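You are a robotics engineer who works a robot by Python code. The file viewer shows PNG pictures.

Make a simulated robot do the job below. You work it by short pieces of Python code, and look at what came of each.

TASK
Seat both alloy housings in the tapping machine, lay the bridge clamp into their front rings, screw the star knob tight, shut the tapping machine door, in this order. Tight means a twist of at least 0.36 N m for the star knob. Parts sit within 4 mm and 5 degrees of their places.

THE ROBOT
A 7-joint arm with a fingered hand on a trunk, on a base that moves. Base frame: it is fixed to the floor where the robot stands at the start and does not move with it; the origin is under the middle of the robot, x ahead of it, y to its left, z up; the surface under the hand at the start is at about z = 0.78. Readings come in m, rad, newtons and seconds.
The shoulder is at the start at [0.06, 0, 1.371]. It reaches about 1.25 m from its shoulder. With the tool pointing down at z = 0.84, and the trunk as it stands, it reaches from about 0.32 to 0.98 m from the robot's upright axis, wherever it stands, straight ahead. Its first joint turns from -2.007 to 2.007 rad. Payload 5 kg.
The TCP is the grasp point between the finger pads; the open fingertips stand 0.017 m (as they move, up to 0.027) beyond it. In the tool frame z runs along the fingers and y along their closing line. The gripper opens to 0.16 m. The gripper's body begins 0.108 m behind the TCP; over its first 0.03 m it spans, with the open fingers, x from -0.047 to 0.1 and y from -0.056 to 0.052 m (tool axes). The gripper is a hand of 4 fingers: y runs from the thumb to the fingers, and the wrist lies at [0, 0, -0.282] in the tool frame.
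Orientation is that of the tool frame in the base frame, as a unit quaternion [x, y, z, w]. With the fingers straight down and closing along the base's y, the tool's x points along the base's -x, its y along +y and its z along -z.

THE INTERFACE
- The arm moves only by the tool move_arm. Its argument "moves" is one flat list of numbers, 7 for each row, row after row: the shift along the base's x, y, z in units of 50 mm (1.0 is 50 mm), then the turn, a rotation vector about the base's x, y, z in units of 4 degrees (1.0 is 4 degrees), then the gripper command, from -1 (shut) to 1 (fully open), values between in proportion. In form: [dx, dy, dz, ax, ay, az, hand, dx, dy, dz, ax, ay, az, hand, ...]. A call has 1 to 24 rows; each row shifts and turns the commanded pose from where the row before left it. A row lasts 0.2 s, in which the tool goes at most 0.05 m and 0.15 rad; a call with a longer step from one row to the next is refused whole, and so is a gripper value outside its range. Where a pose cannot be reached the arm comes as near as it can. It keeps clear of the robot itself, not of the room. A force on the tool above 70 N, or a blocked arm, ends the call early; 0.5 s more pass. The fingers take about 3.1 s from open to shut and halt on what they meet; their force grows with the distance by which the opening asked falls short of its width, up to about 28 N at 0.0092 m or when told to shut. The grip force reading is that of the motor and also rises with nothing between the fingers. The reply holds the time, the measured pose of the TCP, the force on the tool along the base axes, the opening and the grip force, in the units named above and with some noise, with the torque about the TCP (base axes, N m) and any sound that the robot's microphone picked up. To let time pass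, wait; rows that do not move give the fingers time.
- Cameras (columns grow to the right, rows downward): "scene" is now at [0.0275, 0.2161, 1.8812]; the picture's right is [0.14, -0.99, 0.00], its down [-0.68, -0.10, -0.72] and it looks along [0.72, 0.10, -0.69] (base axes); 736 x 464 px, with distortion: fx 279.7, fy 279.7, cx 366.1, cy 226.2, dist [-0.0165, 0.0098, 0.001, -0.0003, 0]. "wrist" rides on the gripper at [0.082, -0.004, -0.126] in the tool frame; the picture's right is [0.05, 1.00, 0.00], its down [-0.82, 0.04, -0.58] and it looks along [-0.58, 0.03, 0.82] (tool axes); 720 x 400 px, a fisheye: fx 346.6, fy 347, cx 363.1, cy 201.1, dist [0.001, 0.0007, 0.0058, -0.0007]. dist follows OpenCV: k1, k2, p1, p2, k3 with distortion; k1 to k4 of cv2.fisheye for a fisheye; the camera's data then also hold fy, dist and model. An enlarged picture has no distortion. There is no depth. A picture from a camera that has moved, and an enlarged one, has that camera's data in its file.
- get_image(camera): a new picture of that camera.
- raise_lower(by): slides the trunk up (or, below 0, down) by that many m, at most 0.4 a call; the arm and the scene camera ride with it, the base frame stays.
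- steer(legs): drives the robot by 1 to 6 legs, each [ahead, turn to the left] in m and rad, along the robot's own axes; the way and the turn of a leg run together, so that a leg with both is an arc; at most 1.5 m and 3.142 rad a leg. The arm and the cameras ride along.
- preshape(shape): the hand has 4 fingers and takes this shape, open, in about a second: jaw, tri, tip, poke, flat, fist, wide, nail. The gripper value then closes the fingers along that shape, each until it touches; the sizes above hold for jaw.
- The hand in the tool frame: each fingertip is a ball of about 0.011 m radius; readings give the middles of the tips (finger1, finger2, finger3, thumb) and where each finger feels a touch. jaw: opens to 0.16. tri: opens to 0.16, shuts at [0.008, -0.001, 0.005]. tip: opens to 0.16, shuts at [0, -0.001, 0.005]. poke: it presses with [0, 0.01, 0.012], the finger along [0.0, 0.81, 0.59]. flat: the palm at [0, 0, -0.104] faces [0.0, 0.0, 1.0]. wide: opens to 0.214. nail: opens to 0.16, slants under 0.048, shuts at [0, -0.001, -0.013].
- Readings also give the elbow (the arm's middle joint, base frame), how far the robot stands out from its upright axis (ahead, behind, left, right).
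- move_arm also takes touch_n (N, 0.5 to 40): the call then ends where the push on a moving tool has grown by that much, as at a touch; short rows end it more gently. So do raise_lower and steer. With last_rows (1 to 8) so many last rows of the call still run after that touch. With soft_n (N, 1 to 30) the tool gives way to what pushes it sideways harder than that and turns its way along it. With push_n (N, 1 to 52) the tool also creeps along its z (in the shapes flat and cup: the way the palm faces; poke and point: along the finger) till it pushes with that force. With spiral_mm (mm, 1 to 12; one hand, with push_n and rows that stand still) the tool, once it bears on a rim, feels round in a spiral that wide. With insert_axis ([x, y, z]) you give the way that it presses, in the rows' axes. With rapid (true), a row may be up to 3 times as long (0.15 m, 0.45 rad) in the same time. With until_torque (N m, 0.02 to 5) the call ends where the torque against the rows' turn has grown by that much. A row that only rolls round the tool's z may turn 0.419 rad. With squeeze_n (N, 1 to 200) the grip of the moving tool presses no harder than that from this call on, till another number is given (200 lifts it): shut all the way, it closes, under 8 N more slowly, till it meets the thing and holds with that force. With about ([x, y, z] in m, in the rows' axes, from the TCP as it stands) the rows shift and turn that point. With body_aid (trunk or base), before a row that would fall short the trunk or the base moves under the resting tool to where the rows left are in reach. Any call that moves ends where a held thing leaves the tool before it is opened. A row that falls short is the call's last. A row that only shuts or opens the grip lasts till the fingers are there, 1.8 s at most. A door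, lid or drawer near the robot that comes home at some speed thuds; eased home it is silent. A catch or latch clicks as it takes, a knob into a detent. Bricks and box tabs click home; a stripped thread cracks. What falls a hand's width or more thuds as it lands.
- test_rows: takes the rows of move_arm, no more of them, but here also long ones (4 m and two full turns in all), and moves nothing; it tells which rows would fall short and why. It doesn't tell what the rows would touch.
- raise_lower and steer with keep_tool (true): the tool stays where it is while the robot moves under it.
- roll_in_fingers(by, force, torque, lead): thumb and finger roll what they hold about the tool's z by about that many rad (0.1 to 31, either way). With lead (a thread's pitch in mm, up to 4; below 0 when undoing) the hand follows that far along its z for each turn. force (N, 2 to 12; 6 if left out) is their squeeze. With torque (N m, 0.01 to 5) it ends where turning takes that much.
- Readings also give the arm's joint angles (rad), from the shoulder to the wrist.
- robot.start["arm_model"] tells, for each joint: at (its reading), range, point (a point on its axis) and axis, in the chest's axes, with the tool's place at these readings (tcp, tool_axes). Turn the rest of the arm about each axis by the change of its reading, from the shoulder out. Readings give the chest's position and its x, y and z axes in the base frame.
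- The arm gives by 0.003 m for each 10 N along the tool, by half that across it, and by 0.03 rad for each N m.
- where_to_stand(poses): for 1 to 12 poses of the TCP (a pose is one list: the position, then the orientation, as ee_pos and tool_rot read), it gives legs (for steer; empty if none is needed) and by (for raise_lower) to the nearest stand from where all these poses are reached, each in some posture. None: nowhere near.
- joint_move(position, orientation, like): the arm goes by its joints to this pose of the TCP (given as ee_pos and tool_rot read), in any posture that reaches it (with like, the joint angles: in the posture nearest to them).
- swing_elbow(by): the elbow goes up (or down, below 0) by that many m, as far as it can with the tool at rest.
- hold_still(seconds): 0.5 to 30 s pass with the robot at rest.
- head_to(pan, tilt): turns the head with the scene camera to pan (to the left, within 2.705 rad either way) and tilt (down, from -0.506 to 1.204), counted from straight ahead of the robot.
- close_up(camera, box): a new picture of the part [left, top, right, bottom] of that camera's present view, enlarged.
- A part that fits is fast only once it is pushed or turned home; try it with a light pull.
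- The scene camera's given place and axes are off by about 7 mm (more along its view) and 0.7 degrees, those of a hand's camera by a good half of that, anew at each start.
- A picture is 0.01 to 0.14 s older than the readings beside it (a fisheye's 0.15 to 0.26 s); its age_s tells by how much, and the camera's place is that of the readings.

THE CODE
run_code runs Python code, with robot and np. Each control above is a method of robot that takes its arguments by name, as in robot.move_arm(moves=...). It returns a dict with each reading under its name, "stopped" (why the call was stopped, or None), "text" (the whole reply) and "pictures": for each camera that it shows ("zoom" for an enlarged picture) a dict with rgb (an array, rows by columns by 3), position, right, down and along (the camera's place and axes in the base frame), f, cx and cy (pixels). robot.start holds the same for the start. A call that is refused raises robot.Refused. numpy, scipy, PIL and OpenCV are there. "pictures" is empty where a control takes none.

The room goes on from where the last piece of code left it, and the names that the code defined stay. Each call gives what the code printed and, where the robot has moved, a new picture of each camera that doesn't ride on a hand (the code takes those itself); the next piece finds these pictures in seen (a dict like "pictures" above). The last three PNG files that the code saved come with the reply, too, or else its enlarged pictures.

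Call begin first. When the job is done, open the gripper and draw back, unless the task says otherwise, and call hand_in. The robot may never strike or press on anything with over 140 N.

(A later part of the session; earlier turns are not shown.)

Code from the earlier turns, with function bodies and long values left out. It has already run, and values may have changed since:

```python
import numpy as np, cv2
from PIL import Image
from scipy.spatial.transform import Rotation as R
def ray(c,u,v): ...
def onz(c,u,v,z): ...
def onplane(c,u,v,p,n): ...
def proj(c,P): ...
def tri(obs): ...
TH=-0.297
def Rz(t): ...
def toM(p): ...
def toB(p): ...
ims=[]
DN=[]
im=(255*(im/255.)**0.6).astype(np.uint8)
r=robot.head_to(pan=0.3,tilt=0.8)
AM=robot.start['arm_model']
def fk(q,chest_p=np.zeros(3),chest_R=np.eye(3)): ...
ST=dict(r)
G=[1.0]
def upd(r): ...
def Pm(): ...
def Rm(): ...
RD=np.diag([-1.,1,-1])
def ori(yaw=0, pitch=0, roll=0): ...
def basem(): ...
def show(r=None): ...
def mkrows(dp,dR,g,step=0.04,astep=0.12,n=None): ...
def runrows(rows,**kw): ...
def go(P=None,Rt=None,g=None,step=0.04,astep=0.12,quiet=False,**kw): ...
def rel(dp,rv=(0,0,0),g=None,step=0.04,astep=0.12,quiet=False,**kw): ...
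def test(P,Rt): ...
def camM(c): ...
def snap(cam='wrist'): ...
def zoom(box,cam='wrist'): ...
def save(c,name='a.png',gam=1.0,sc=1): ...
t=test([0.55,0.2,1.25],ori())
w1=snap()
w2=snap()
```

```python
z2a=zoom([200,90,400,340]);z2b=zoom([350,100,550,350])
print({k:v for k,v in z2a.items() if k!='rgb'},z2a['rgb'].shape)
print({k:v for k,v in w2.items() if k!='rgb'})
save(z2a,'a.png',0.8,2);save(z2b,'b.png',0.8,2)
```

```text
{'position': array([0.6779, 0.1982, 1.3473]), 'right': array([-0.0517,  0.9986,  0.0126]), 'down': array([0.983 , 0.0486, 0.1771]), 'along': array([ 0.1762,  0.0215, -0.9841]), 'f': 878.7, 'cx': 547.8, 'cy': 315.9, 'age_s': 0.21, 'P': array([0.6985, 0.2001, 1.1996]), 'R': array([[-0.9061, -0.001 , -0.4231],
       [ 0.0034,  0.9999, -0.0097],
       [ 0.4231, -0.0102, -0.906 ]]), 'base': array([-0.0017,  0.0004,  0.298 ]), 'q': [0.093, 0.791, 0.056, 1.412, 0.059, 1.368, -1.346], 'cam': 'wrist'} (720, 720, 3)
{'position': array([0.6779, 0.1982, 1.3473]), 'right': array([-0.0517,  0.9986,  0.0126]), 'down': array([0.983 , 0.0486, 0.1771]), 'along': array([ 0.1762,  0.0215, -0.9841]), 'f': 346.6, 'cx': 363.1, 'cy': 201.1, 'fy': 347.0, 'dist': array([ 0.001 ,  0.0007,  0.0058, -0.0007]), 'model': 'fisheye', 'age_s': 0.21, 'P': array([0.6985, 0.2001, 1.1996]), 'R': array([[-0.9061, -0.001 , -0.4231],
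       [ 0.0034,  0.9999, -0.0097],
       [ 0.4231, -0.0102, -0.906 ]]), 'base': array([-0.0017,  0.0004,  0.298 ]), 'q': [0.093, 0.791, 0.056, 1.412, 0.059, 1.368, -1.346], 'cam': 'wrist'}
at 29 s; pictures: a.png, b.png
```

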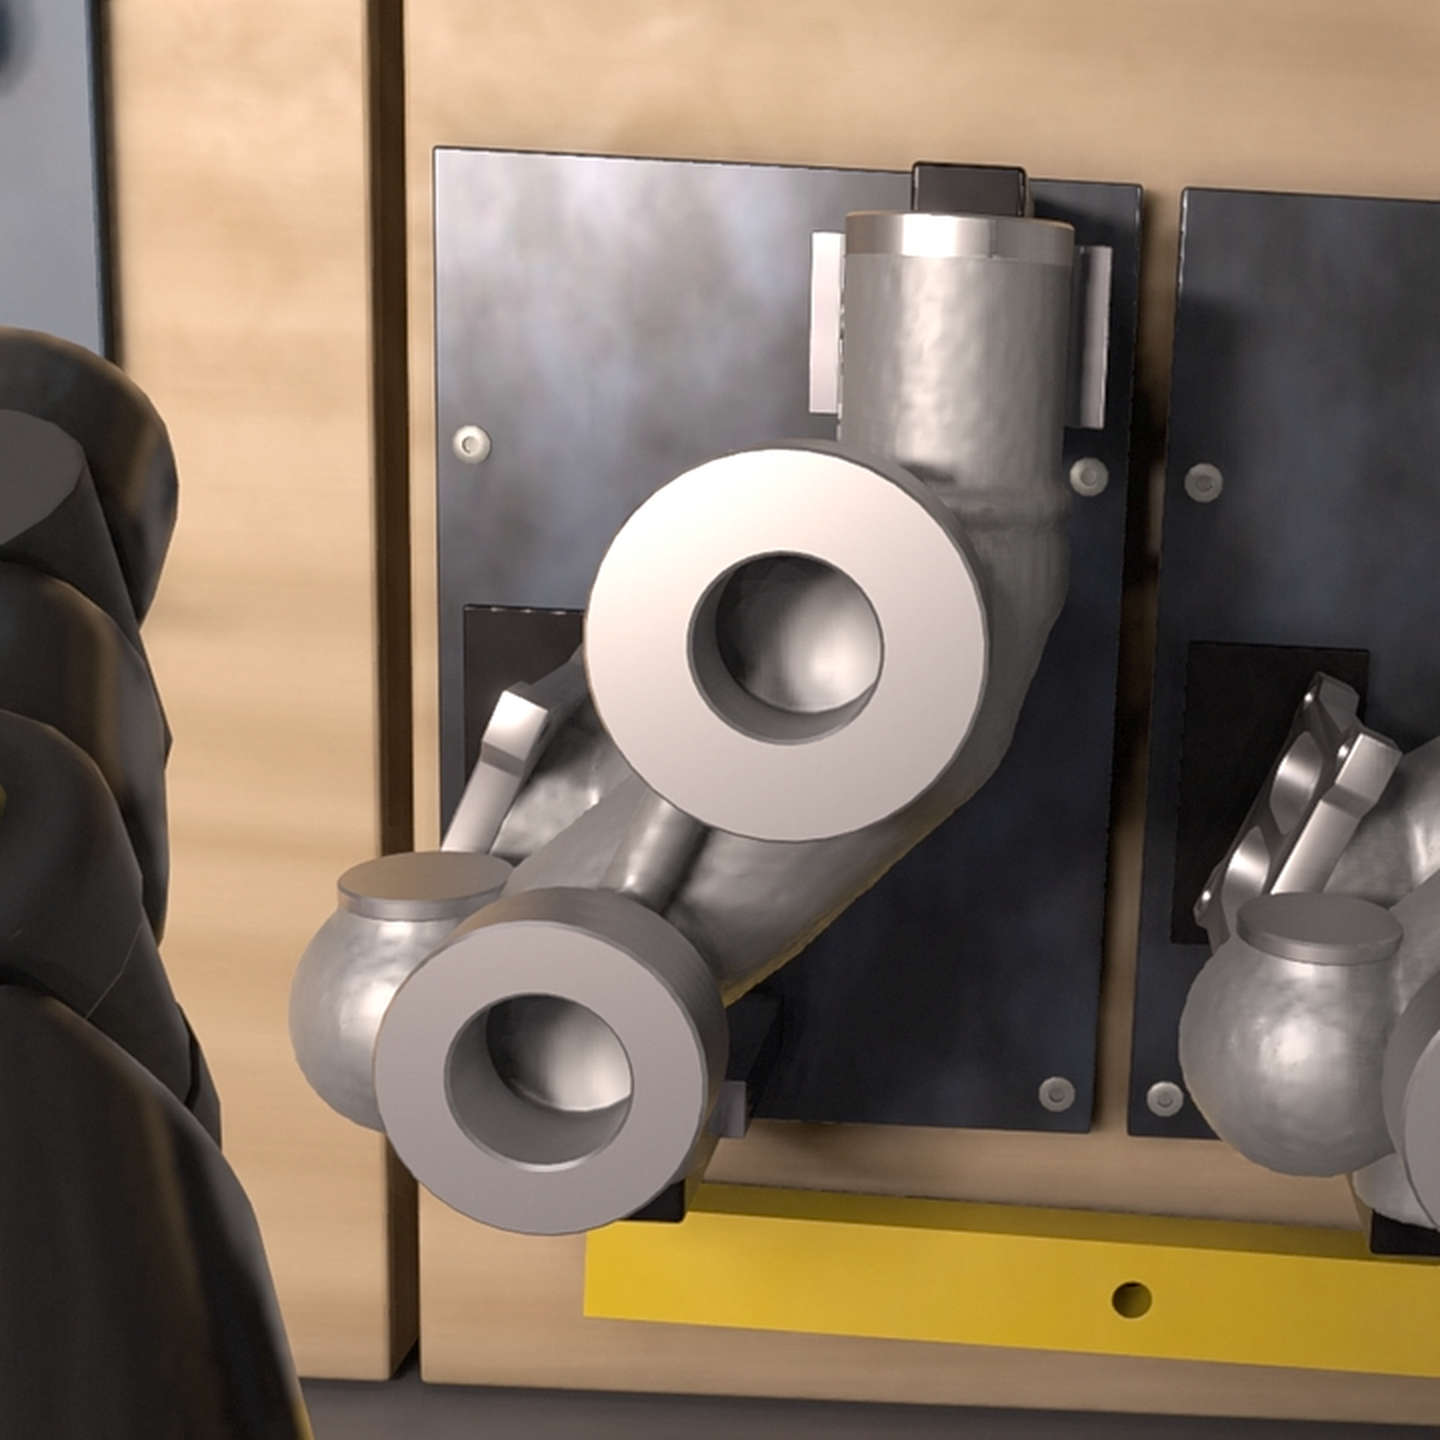

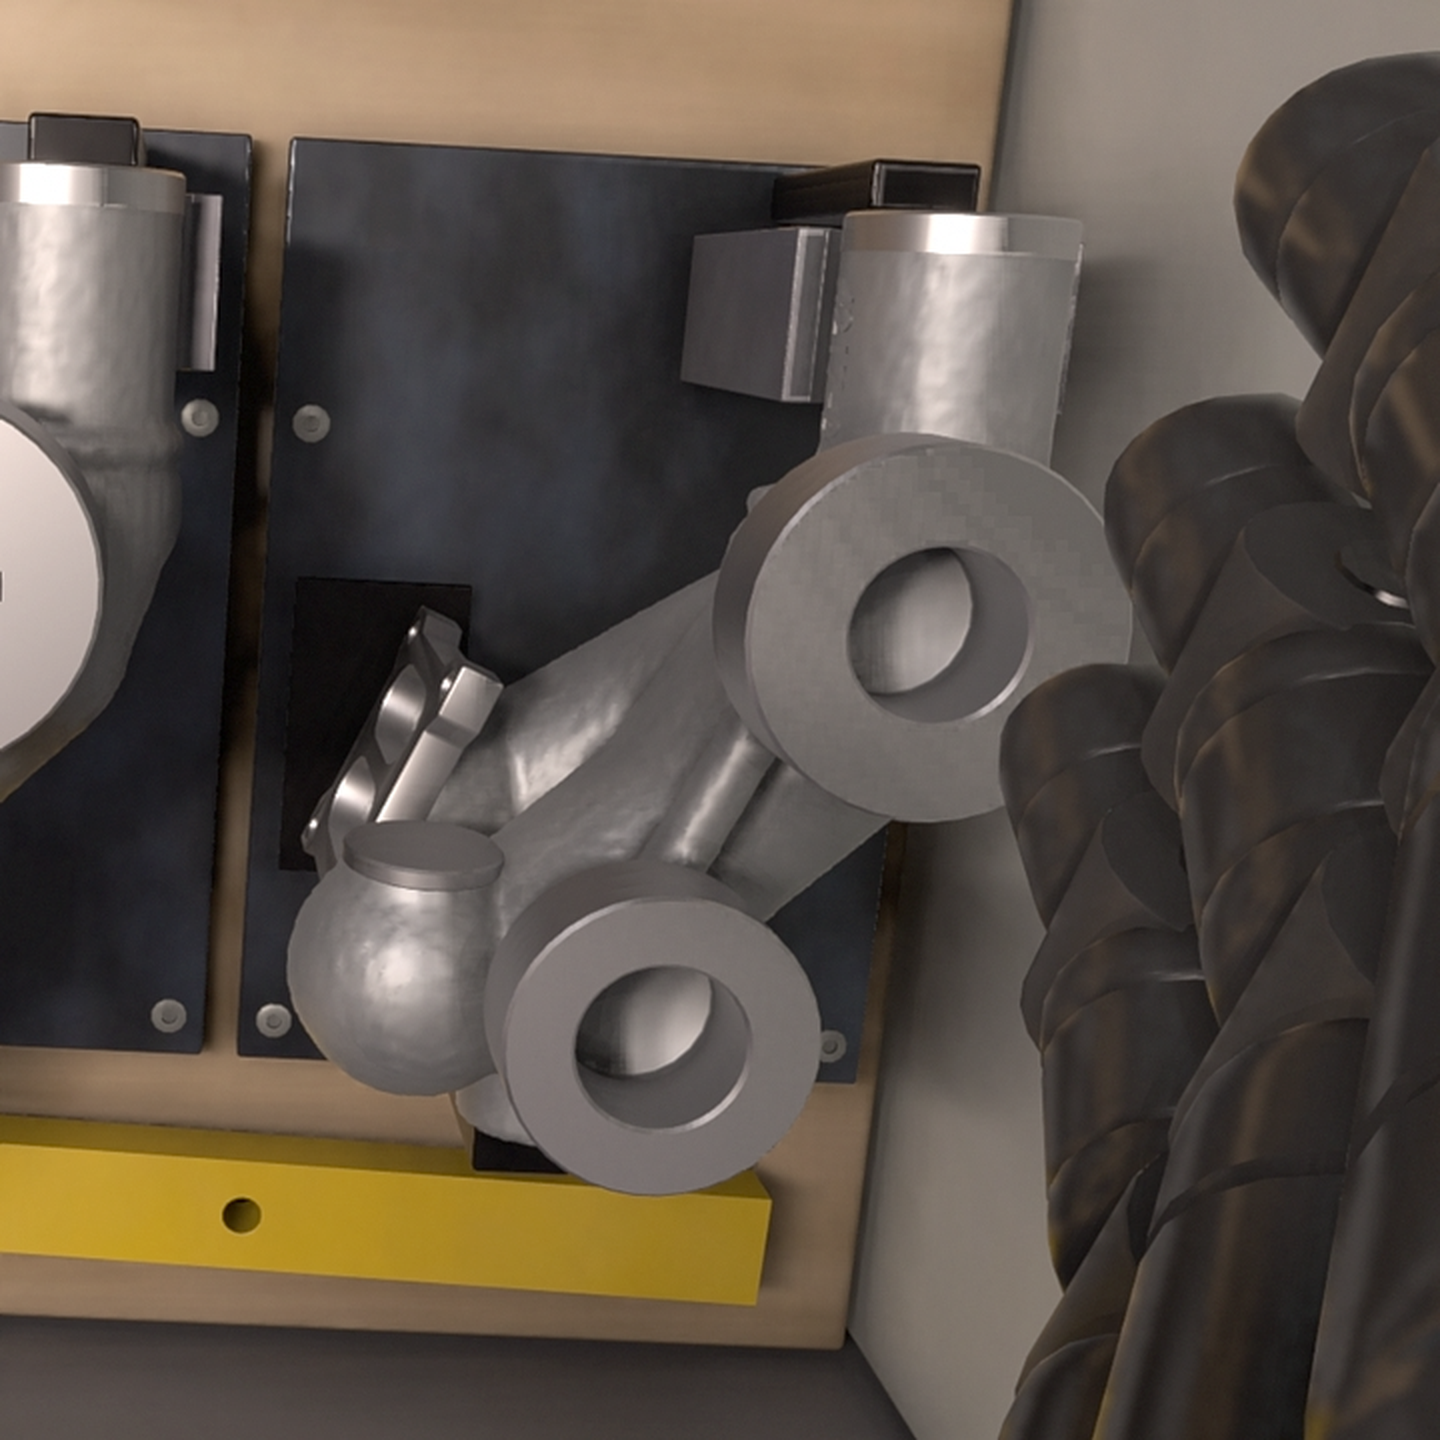

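```python
CMD=dict(P=np.array([0.6983,0.2008,1.1993]),R=ori(0,-25)@(Rm().T@Rm()))
CMD['R']=ori(-0.11,-24.95,-0.34)
def sync(): CMD['P']=Pm();CMD['R']=Rm()
def rel(dp,rv=(0,0,0),g=None,step=0.04,astep=0.12,quiet=False,dR=None,n=None,**kw):
    if g is not None: G[0]=g
    if dR is None: dR=R.from_rotvec(np.radians(rv)).as_matrix()
    r=runrows(mkrows(np.array(dp,float),dR,G[0],step,astep,n),**kw)
    CMD['P']=CMD['P']+np.array(dp,float);CMD['R']=dR@CMD['R']
    if r.get('stopped') or any(k in kw for k in('soft_n','push_n')) or np.linalg.norm(CMD['P']-Pm())>0.012: sync()
    if not quiet or r.get('stopped'): show(r)
    return r
def go(P=None,Rt=None,g=None,**kw):
    dp=np.zeros(3) if P is None else np.array(P)-CMD['P']
    dR=np.eye(3) if Rt is None else Rt@CMD['R'].T
    return rel(dp,g=g,dR=dR,**kw)
def zoomat(P,half=60,cam='wrist',c=None):
    if c is None: c=snap(cam)
    u,v=proj(c,P)[0];H,W=c['rgb'].shape[:2]
    u=np.clip(u,half,W-half);v=np.clip(v,min(half,H/2),H-min(half,H/2))
    return zoom([u-half,max(0,v-half),u+half,min(H,v+half)],cam)
def ortho(c,cen,size,z,res=0.0005):
    n=int(round(size[0]/res));m=int(round(size[1]/res))
    uu=cen[0]+(n/2-0.5-np.arange(n))*res; vv=cen[1]+(m/2-0.5-np.arange(m))*res
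    U,V=np.meshgrid(uu,vv,indexing='ij')
    px=proj(c,np.stack([U.ravel(),V.ravel(),np.full(U.size,z)],1)).reshape(n,m,2).astype(np.float32)
    return cv2.remap(c['rgb'],px[...,0],px[...,1],cv2.INTER_CUBIC)
VIEWS=[dict(full=w2,z=[z2a,z2b])]
def view(P,Rt,targets,half=90):
    go(P,Rt); upd(robot.hold_still(seconds=0.5))
    f=snap(); d=dict(full=f,z=[zoomat(t,half,c=f) for t in targets]); VIEWS.append(d); return d
T=[[0.8,0.11,0.87],[0.8,0.34,0.87]]
v1=view([0.52,0.12,1.08],ori(0,10),T,110)
v2=view([0.76,0.02,1.15],ori(75,-5),T,110)
save(np.hstack([v1['z'][0]['rgb'],v1['z'][1]['rgb']]),'a.png',0.8)
save(np.hstack([v2['z'][0]['rgb'],v2['z'][1]['rgb']]),'b.png',0.8)
```

```text
t 30.8 P [0.5204 0.1206 1.0803] ypr [ 0.05 10.23 -0.1 ] F [ 0.5 -0.8 -0.6] M [0.01 0.01 0.  ] open 0.16 gf 0.1
   q [-0.017, 0.483, -0.079, 2.407, -0.084, 0.08, -1.243] elb [0.315 0.098 1.792] base [-0.0016  0.0005  0.298 ] chest z 1.3706 STOP: None
   > joints allow a turn about the tool's z of: [5.585, -2.967]
t 34.2 P [0.7596 0.0205 1.1476] ypr [74.89 -5.01  0.41] F [ 0.4 -0.2 -0.4] M [0.02 0.01 0.02] open 0.16 gf 0.0
   q [0.522, 0.737, 0.374, 1.655, -0.435, 0.871, -2.519] elb [ 0.418 -0.047  1.713] base [-0.0016  0.0005  0.298 ] chest z 1.371 STOP: None
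   > joints allow a turn about the tool's z of: [6.283, -0.873]
at 35 s; pictures: scene, a.png, b.png
```

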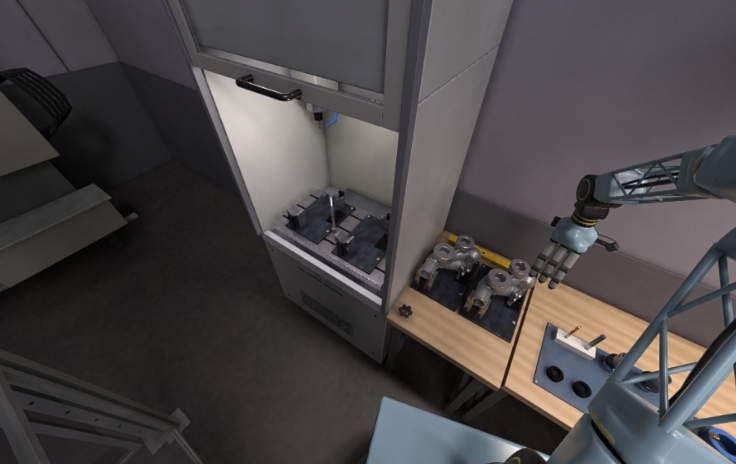

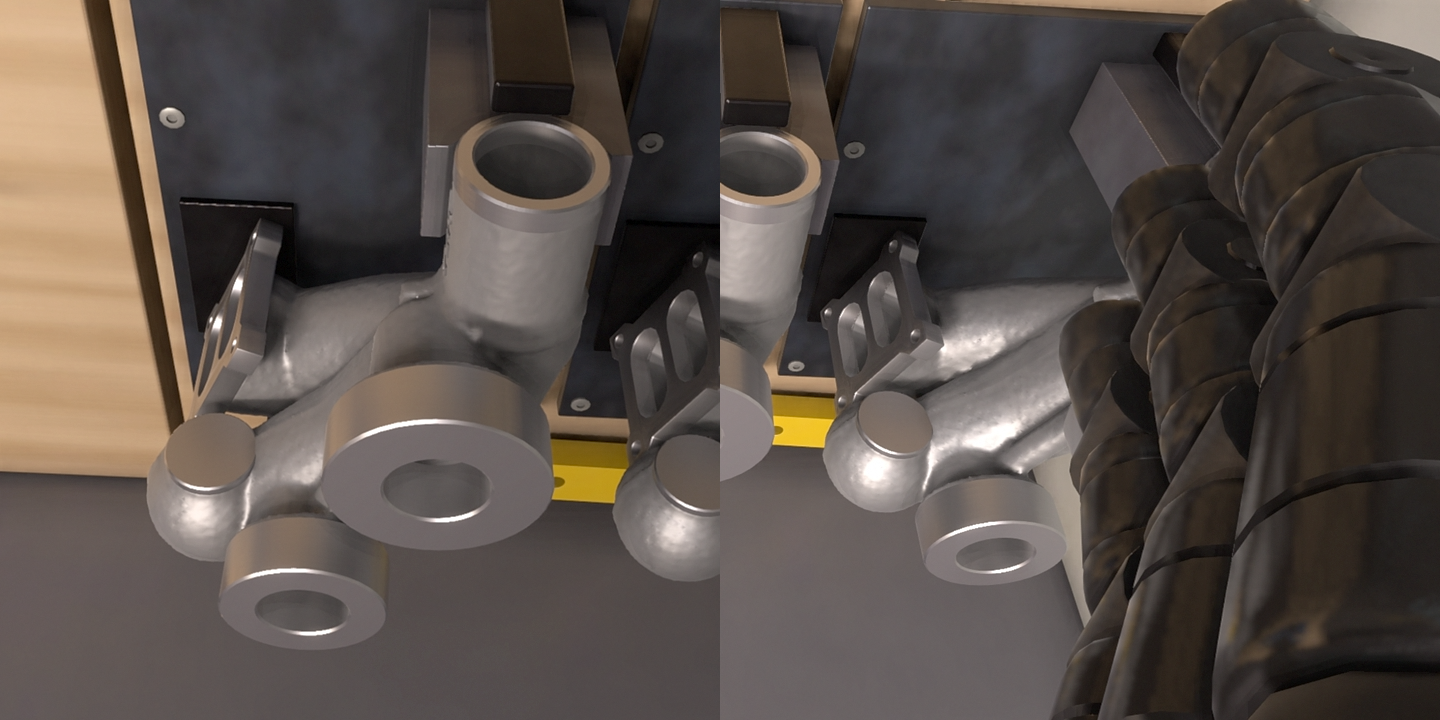

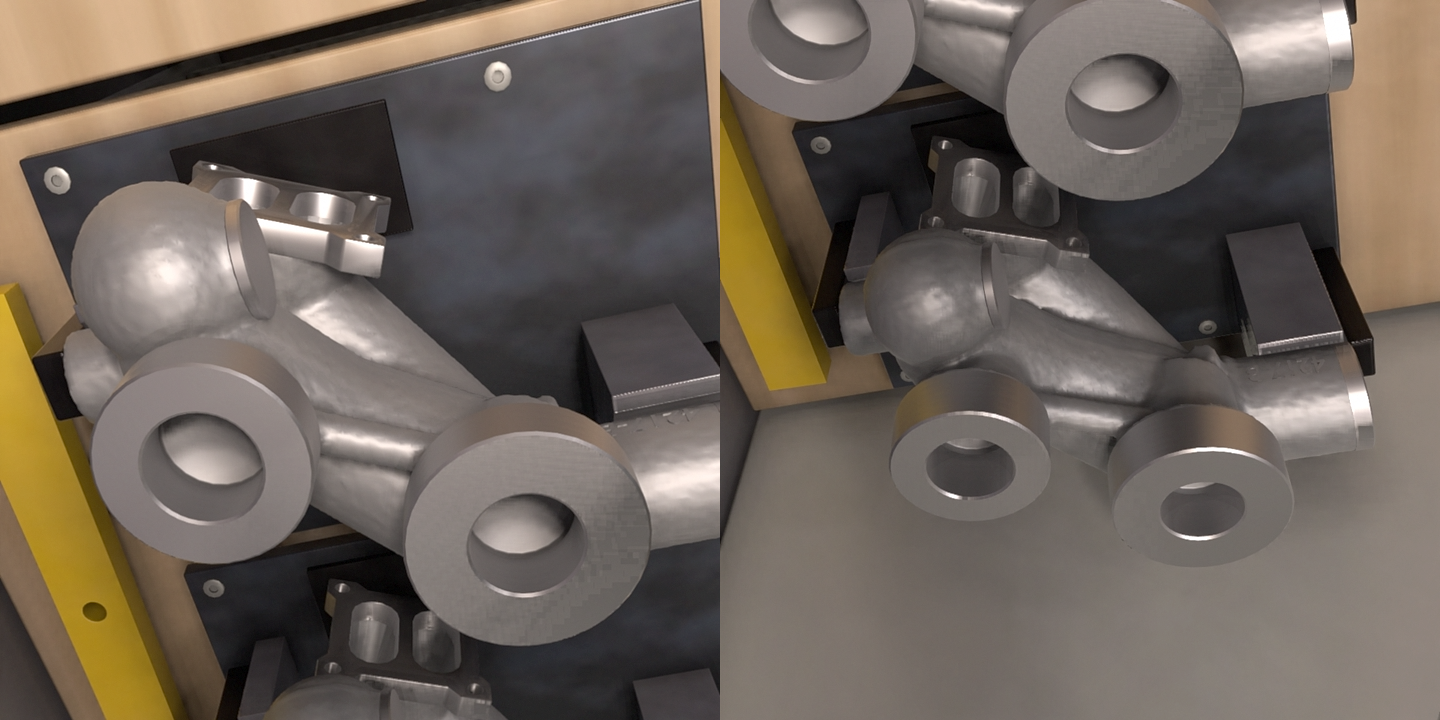

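```python
v3=view([0.82,0.16,1.17],ori(110,-15),T,110)
go([0.74,0.2,1.2],ori(20,-15))
v4=view([0.76,0.27,1.17],ori(-75,-12),T,110)
save(np.hstack([v3['z'][0]['rgb'],v3['z'][1]['rgb']]),'a.png',0.8)
save(np.hstack([v4['z'][0]['rgb'],v4['z'][1]['rgb']]),'b.png',0.8)
```

```text
t 36.3 P [0.8217 0.1577 1.1691] ypr [109.99 -14.79   0.22] F [-0.4 -0.1  0.1] M [0.03 0.03 0.02] open 0.16 gf 0.1
   q [0.286, 0.824, 0.421, 1.461, -0.679, 1.014, -2.784] elb [0.45  0.04  1.682] base [-0.0016  0.0005  0.298 ] chest z 1.371 STOP: None
   > joints allow a turn about the tool's z of: [6.283, -0.349]
t 40.0 P [0.7409 0.1991 1.1971] ypr [ 19.98 -14.73  -0.31] F [ 0.   0.5 -0.2] M [-0.   -0.02 -0.01] open 0.16 gf 0.1
   q [0.161, 0.777, 0.213, 1.421, -0.175, 1.22, -1.529] elb [0.431 0.081 1.699] base [-0.0016  0.0005  0.298 ] chest z 1.371 STOP: None
   > joints allow a turn about the tool's z of: [5.236, -1.92]
t 43.2 P [0.7613 0.27   1.1675] ypr [-75.11 -12.18  -0.06] F [-1.2  0.2  0.2] M [ 0.    0.   -0.01] open 0.16 gf 0.1
   q [-0.007, 0.738, -0.058, 1.543, 0.326, 0.888, -0.209] elb [0.41  0.122 1.708] base [-0.0016  0.0005  0.298 ] chest z 1.3707 STOP: None
   > joints allow a turn about the tool's z of: [3.665, -3.665]
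at 44 s; pictures: scene, a.png, b.png
```

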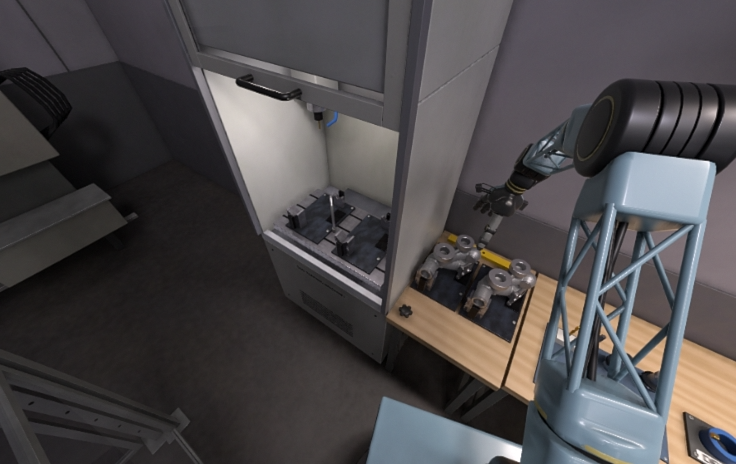

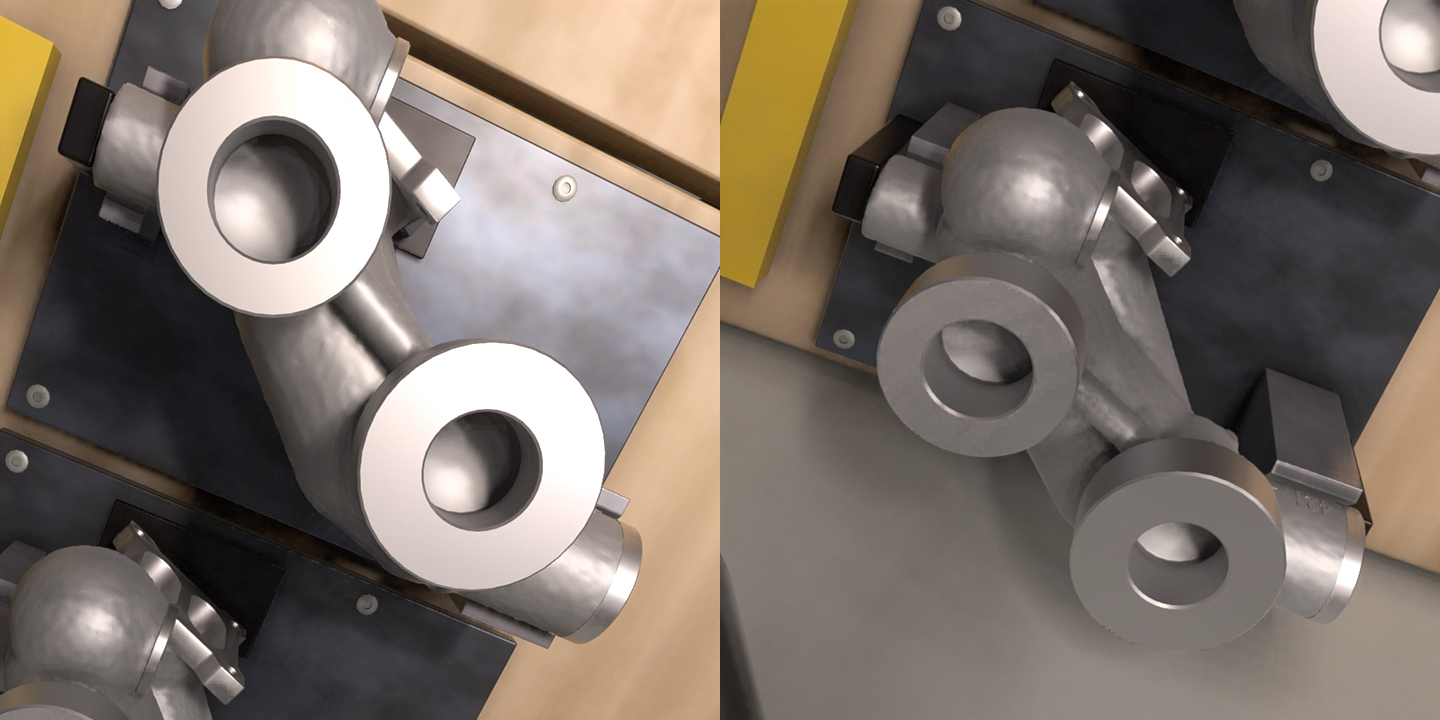

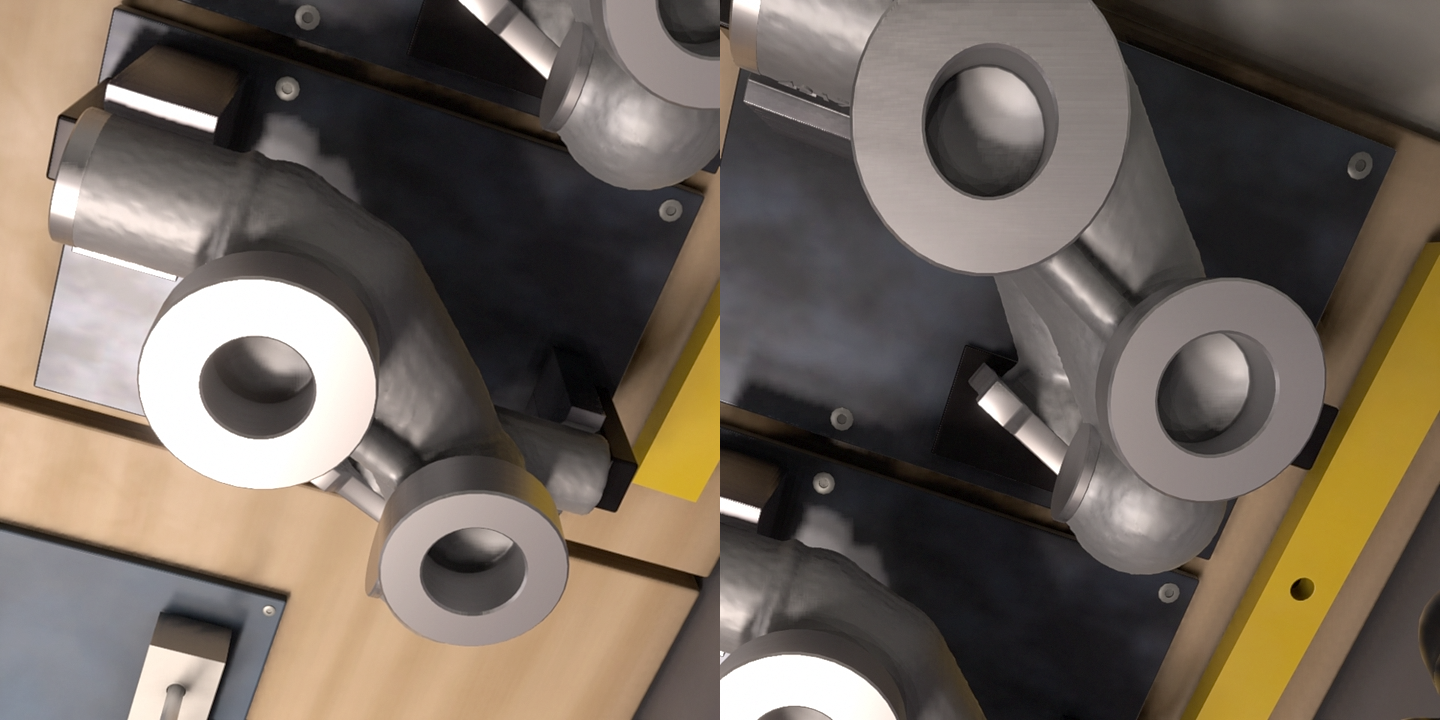

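```python
from scipy.optimize import least_squares
OBS=[]
def add(c,d,sc=1,off=0):
    for k,(u,v) in d.items(): OBS.append((c,k,(u-off+0.5)/sc-0.5,(v+0.5)/sc-0.5))
add(z2a,dict(Rfr=(471,443),Rfl=(1089,476),Lfr=(1204,482),Rbl=(1056,1094),Lbr=(1165,1098),hole=(1132,1299),rRf=(786,646),rRb=(539,1079)),2)
add(z2b,dict(Rfl=(200,417),Lfr=(311,423),Rbl=(168,1015),Lbr=(273,1020),Lbl=(829,1046),hole=(241,1215),rLf=(938,634),rLb=(663,1047)),2)
add(v1['z'][0],dict(Rfr=(172,117),Lfr=(651,143),Lbr=(581,404),rRf=(437,489),rRb=(301,611)))
add(v1['z'][1],dict(Lfr=(854,150),Lbr=(796,366),rLb=(996,555)),1,720)
add(v2['z'][0],dict(Rfr=(497,76),Rbr=(57,180),Lbr=(213,588),hole=(94,611),rRf=(527,545),rRb=(202,469)))
add(v2['z'][1],dict(Lbr=(821,145),Lfl=(1207,327),rLf=(1202,511),rLb=(970,470),rRf=(1123,104)),1,720)
add(v3['z'][0],dict(Rfr=(565,187),Rbl=(38,396),Lbr=(17,461),Lfr=(367,604),rRf=(482,470),rRb=(273,190)))
add(v3['z'][1],dict(Lbr=(948,18),Lbl=(843,339),Lfr=(1321,170),rLf=(1178,566),rLb=(977,369)),1,720)
add(v4['z'][0],dict(Lfr=(307,16),Rfl=(287,88),Rbl=(670,210),rRf=(257,388),rRb=(473,572)))
add(v4['z'][1],dict(Lbl=(1359,164),Lfr=(841,418),Rfl=(823,483),Rbl=(1168,593),hole=(1302,589),rLf=(990,122),rLb=(1218,390)),1,720)
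def corr(c,x):
    d=dict(c);Rt=c['R'];dR=Rt@R.from_rotvec(x[3:6]).as_matrix()@Rt.T
    d['position']=c['position']+Rt@x[:3]
    for k in('right','down','along'): d[k]=dR@c[k]
    return d
names=[k for k in sorted(set(o[1] for o in OBS)) if sum(o[1]==k for o in OBS)>1]
P0={k:tri([(c,u,v) for c,kk,u,v in OBS if kk==k])[0] for k in names}
def res(x):
    out=[]
    for c,k,u,v in OBS:
        if k not in names: continue
        i=names.index(k);p=x[6+3*i:9+3*i]
        out+=list((proj(corr(c,x[:6]),p)[0]-[u,v])/c['f']*np.linalg.norm(p-c['position'])*1000)
    return np.array(out+list(x[:3]/0.004*0.3)+list(x[3:6]/0.007*0.3))
x0=np.concatenate([np.zeros(6)]+[P0[k] for k in names])
print('rms before',np.sqrt(np.mean(res(x0)**2)))
sol=least_squares(res,x0,x_scale=0.001);print('rms',np.sqrt(np.mean(sol.fun**2)),sol.x[:6])
WC=sol.x[:6].copy()
FT={k:sol.x[6+3*i:9+3*i] for i,k in enumerate(names)}
for k in names: print(k,FT[k],P0[k])
print(np.sqrt(np.diag(np.linalg.inv(sol.jac.T@sol.jac)))[:9]*0.4)
print(sol.fun.round(1))
```

```text
rms before 2.005406688663373
rms 0.3520734682458742 [-0.0039 -0.001  -0.0021  0.0065  0.0114 -0.0012]
Lbl [0.9315 0.4319 0.7927] [0.9284 0.4274 0.8069]
Lbr [0.9317 0.2381 0.7936] [0.9282 0.2388 0.8005]
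Lfr [0.7249 0.2377 0.7952] [0.7254 0.2392 0.8   ]
Rbl [0.9309 0.2016 0.7948] [0.9283 0.2031 0.8076]
Rfl [0.7249 0.2017 0.7965] [0.7276 0.2045 0.8068]
Rfr [0.7251 0.0076 0.7944] [0.7232 0.011  0.7983]
hole [0.9968 0.2302 0.8076] [0.9962 0.2316 0.8133]
rLb [0.8506 0.3146 0.9788] [0.8498 0.3155 0.9813]
rLf [0.7501 0.3657 0.9794] [0.7497 0.3659 0.9827]
rRb [0.8508 0.0848 0.9786] [0.8498 0.0857 0.98  ]
rRf [0.7502 0.1371 0.9791] [0.7491 0.1381 0.9796]
[0.0004 0.0003 0.0007 0.0006 0.0009 0.0012 0.0006 0.0007 0.0014]
[-0.6 -0.4  0.1 -0.1 -0.1 -0.1 -0.3 -0.5 -0.4  0.2 -0.6  0.2 -0.7 -0.3 -0.9 -0.3  0.  -0.  -0.  -0.2 -0.3 -0.2 -0.2  0.1 -0.3 -0.1 -0.5 -0.  -0.4  0.3 -0.4
  0.3 -0.2 -0.2 -0.3 -0.1 -0.6 -0.1  0.5  0.2  1.2  0.   0.1 -0.1  0.  -0.3 -0.  -0.3  0.2  0.5  0.8  0.2  0.9  0.  -0.   0.1  0.6 -0.3  0.3  0.2  0.5  0.2
  0.4 -0.2  0.3 -0.1 -0.6 -0.1 -0.1  0.5 -0.9  0.1 -0.1  0.4 -0.4 -0.3 -0.3 -0.3 -0.   0.2  0.3  0.1 -0.   0.4 -0.1 -0.3 -0.2  0.6  0.2  0.3 -0.   0.2  0.4
  0.3  0.  -0.3  0.4  0.1  0.4 -0.1  0.3  0.2  0.1 -0.1  0.5 -0.1  0.8 -0.4  0.1 -0.3  0.2  0.2 -0.3 -0.1 -0.2  0.3  0.5 -0.1]
at 44 s; pictures: none, as the robot has not moved
```

```python
def snap(cam='wrist'):
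    c=camM(robot.get_image(camera=cam)['pictures'][cam]);c['cam']=cam
    return corr(c,WC) if cam=='wrist' else c
def zoom(box,cam='wrist'):
    c=camM(robot.close_up(camera=cam,box=[int(x) for x in box])['pictures']['zoom']);c['cam']=cam
    return corr(c,WC) if cam=='wrist' else c
for v in VIEWS:
    v['full']=corr(v['full'],WC);v['z']=[corr(z,WC) for z in v['z']]
def gam(im,g): return (255*(im/255.)**g).astype(np.uint8)
def orthog(c,cen,size,z,res=0.0005,grid=0.02,g=0.7):
    im=gam(ortho(c,cen,size,z,res),g).copy();n,m=im.shape[:2];ov=im.copy()
    for u in np.arange(np.ceil((cen[0]-size[0]/2)/grid)*grid,cen[0]+size[0]/2,grid):
        y=int(round(n/2-0.5-(u-cen[0])/res));cv2.line(ov,(0,y),(m,y),(0,255,255),1);cv2.putText(im,'%.3f'%u,(0,y-2),0,0.4,(255,255,0),1);cv2.putText(ov,'%.3f'%u,(0,y-2),0,0.4,(255,255,0),1)
    for v in np.arange(np.ceil((cen[1]-size[1]/2)/grid)*grid,cen[1]+size[1]/2,grid):
        x=int(round(m/2-0.5-(v-cen[1])/res));cv2.line(ov,(x,0),(x,n),(0,255,255),1);cv2.putText(im,'%.2f'%v,(x+1,10),0,0.35,(255,255,0),1);cv2.putText(ov,'%.2f'%v,(x+1,10),0,0.35,(255,255,0),1)
    return cv2.addWeighted(im,0.75,ov,0.25,0)
for v in VIEWS: print(v['full']['position'])
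ims=[orthog(VIEWS[i]['z'][0],(0.795,0.105),(0.32,0.22),0.90,0.00045) for i in (0,3,2)]
save(np.hstack(ims),'a.png')
ims=[orthog(VIEWS[4]['z'][0],(0.795,0.105),(0.32,0.22),0.90,0.00045)]+[orthog(VIEWS[i]['z'][1],(0.795,0.335),(0.32,0.22),0.90,0.00045) for i in (4,3)]
save(np.hstack(ims),'b.png')
```

```text
[0.6823 0.1972 1.3476]
[0.4223 0.1148 1.1933]
[ 0.7479 -0.0447  1.2827]
[0.8407 0.1223 1.3121]
[0.7433 0.3174 1.3081]
at 44 s; pictures: a.png, b.png
```

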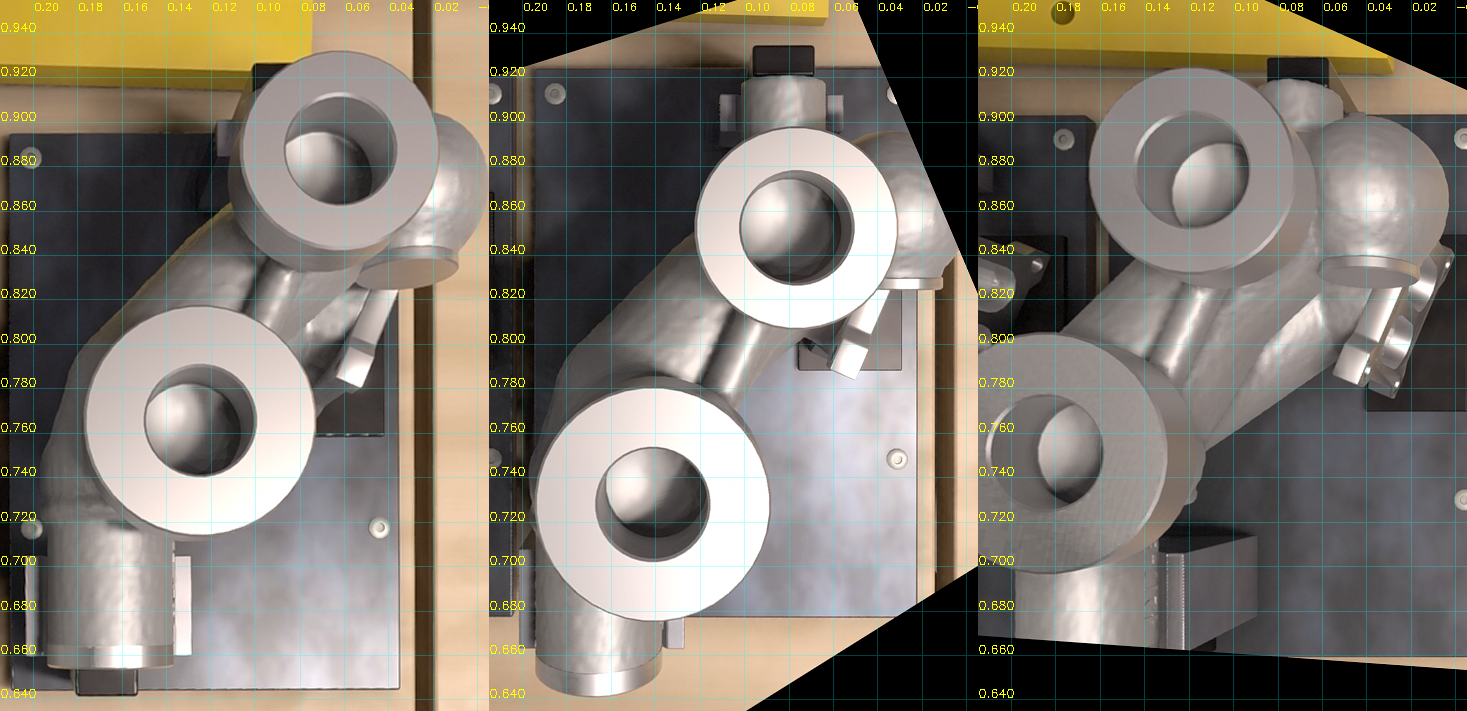

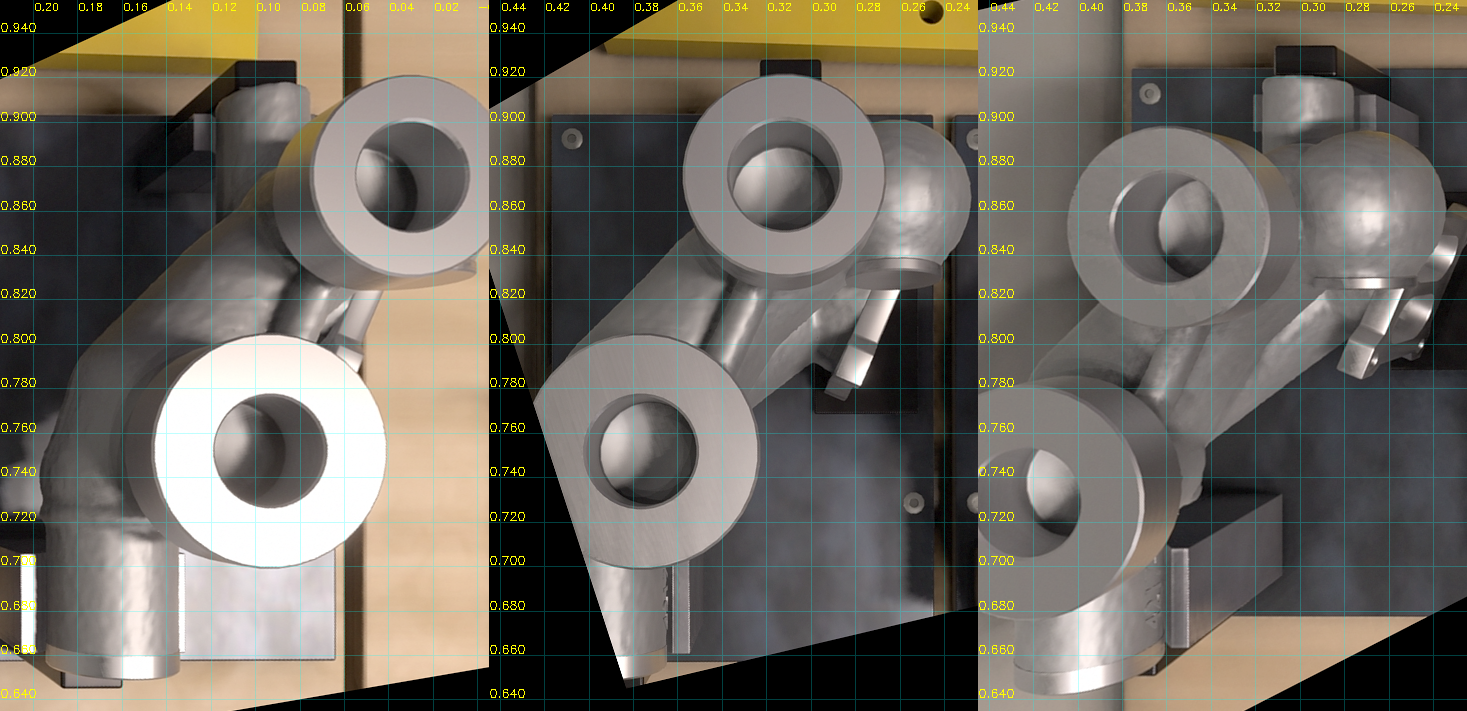

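```python
go([0.62,0.2,1.18],ori(-30,0))
test([0.58,0.24,0.98],ori(-35,40))
test([0.56,0.1,0.98],ori(0,40))
v5=view([0.58,0.24,0.98],ori(-35,40),[[0.78,0.11,0.89]],110)
save(np.rot90(v5['z'][0]['rgb'],2),'a.png',0.7,1.5)
save(v5['full'],'b.png',0.7)
```

```text
t 45.5 P [0.6214 0.2018 1.1782] ypr [-30.12   0.09  -0.21] F [0.3 0.1 1.1] M [-0.02  0.    0.01] open 0.16 gf 0.0
   q [-0.012, 0.485, 0.007, 1.981, -0.01, 0.675, -0.721] elb [0.315 0.099 1.792] base [-0.0016  0.0005  0.298 ] chest z 1.3707 STOP: None
   > joints allow a turn about the tool's z of: [4.712, -3.142]
every row is in reach
fingertips at the last pose, as now bent (base frame): [[0.682, 0.129, 0.956], [0.696, 0.111, 0.975], [0.71, 0.093, 0.994], [0.552, 0.0, 0.976]]
every row is in reach
fingertips at the last pose, as now bent (base frame): [[0.571, 0.022, 0.956], [0.593, 0.015, 0.975], [0.615, 0.009, 0.994], [0.539, -0.158, 0.976]]
t 47.9 P [0.5823 0.2386 0.9785] ypr [-35.04  39.74  -0.12] F [-0.9  0.1  0.7] M [0.03 0.04 0.  ] open 0.16 gf 0.2
   q [-1.1, 1.138, -0.778, 2.166, -0.133, 0.009, 0.169] elb [0.17  0.471 1.552] base [-0.0016  0.0005  0.298 ] chest z 1.3707 STOP: None
   > joints allow a turn about the tool's z of: [5.76, -5.934]
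at 48 s; pictures: scene, a.png, b.png
```

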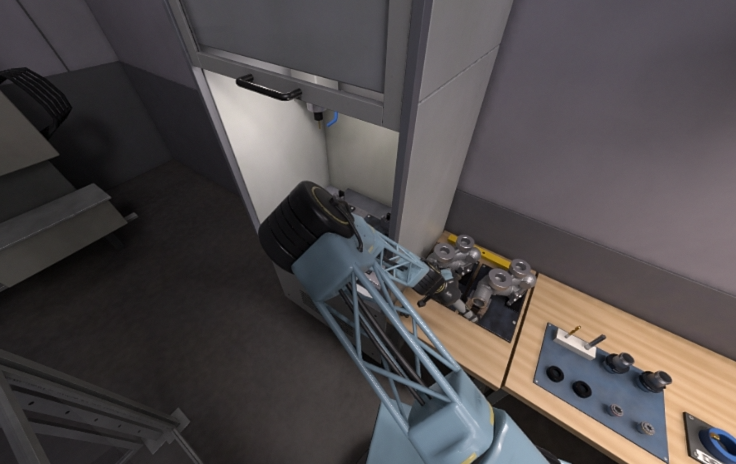

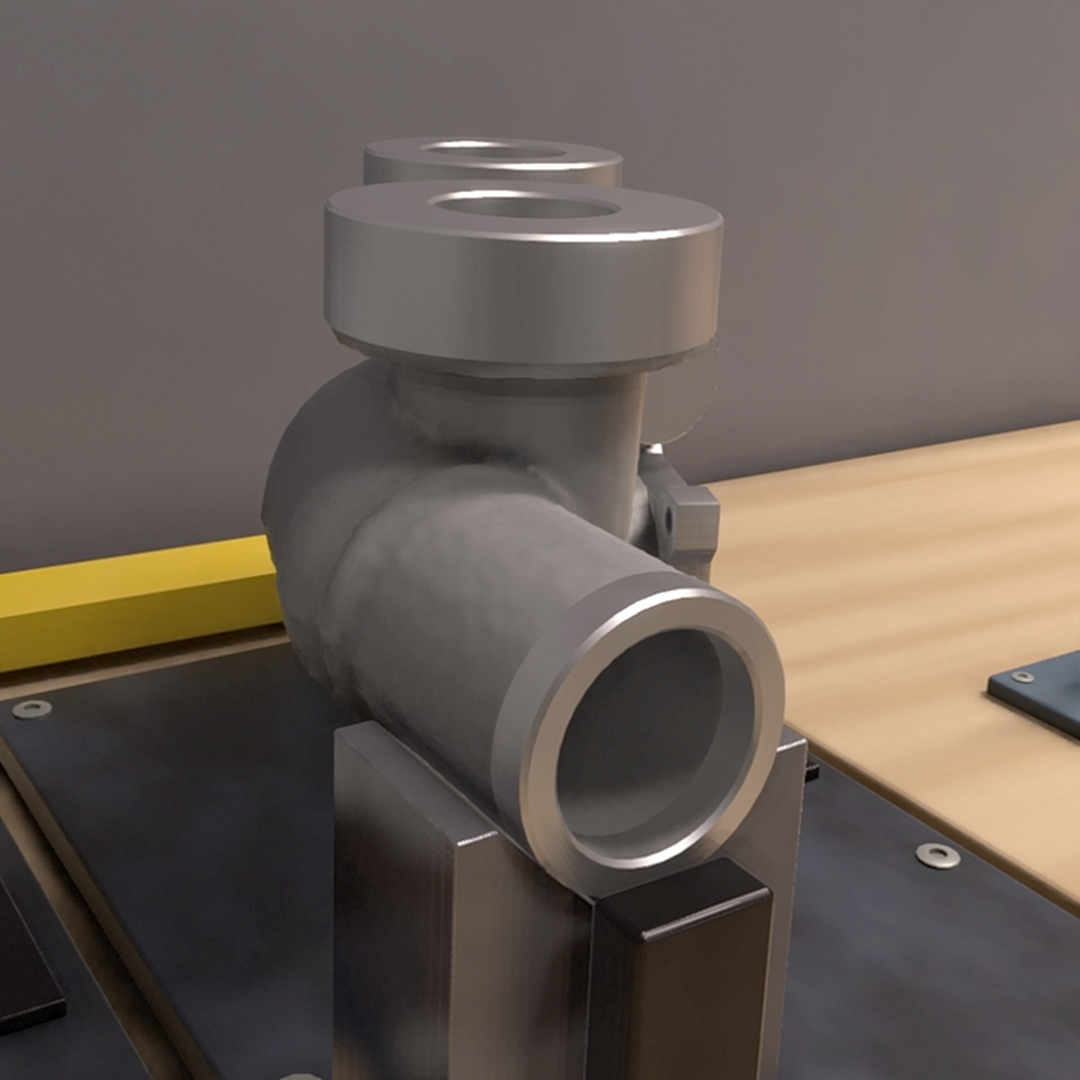

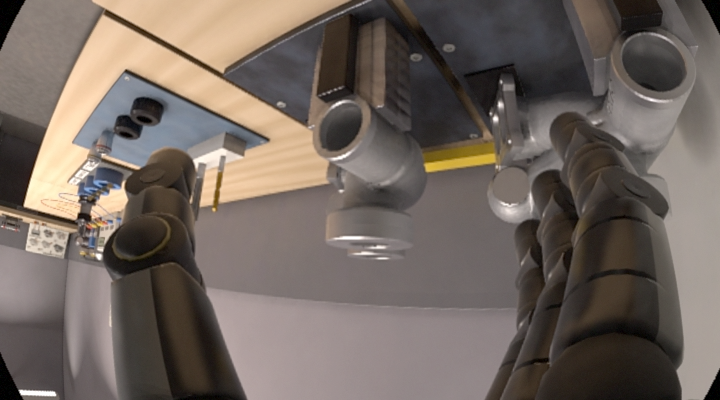

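```python
v6=view([0.57,0.12,0.98],ori(-12,38),[[0.78,0.11,0.89]],110)
v7=view([0.60,-0.02,1.0],ori(35,32),[[0.78,0.11,0.89]],110)
save(np.hstack([np.rot90(v6['z'][0]['rgb'],2),np.rot90(v7['z'][0]['rgb'],2)]),'a.png',0.7)
```

```text
t 49.7 P [0.5706 0.1193 0.9789] ypr [-12.08  37.75  -0.09] F [ 0.2 -0.2  1. ] M [ 0.03 -0.01  0.  ] open 0.16 gf 0.0
   q [-0.974, 1.262, -0.89, 2.45, -0.332, -0.712, -0.047] elb [0.233 0.47  1.496] base [-0.0016  0.0005  0.298 ] chest z 1.3725 STOP: None
   > joints allow a turn about the tool's z of: [5.76, -1.396]
t 52.6 P [ 0.6013 -0.0195  0.9975] ypr [34.92 32.24  0.22] F [ 0.6  0.1 -0.6] M [0.01 0.01 0.03] open 0.16 gf 0.2
   q [-0.457, 1.491, -1.208, 2.339, -0.93, -1.613, -0.703] elb [0.449 0.331 1.384] base [-0.0016  0.0005  0.298 ] chest z 1.3617 STOP: None
   > joints allow a turn about the tool's z of: [6.283, -1.396]
at 53 s; pictures: scene, a.png
```

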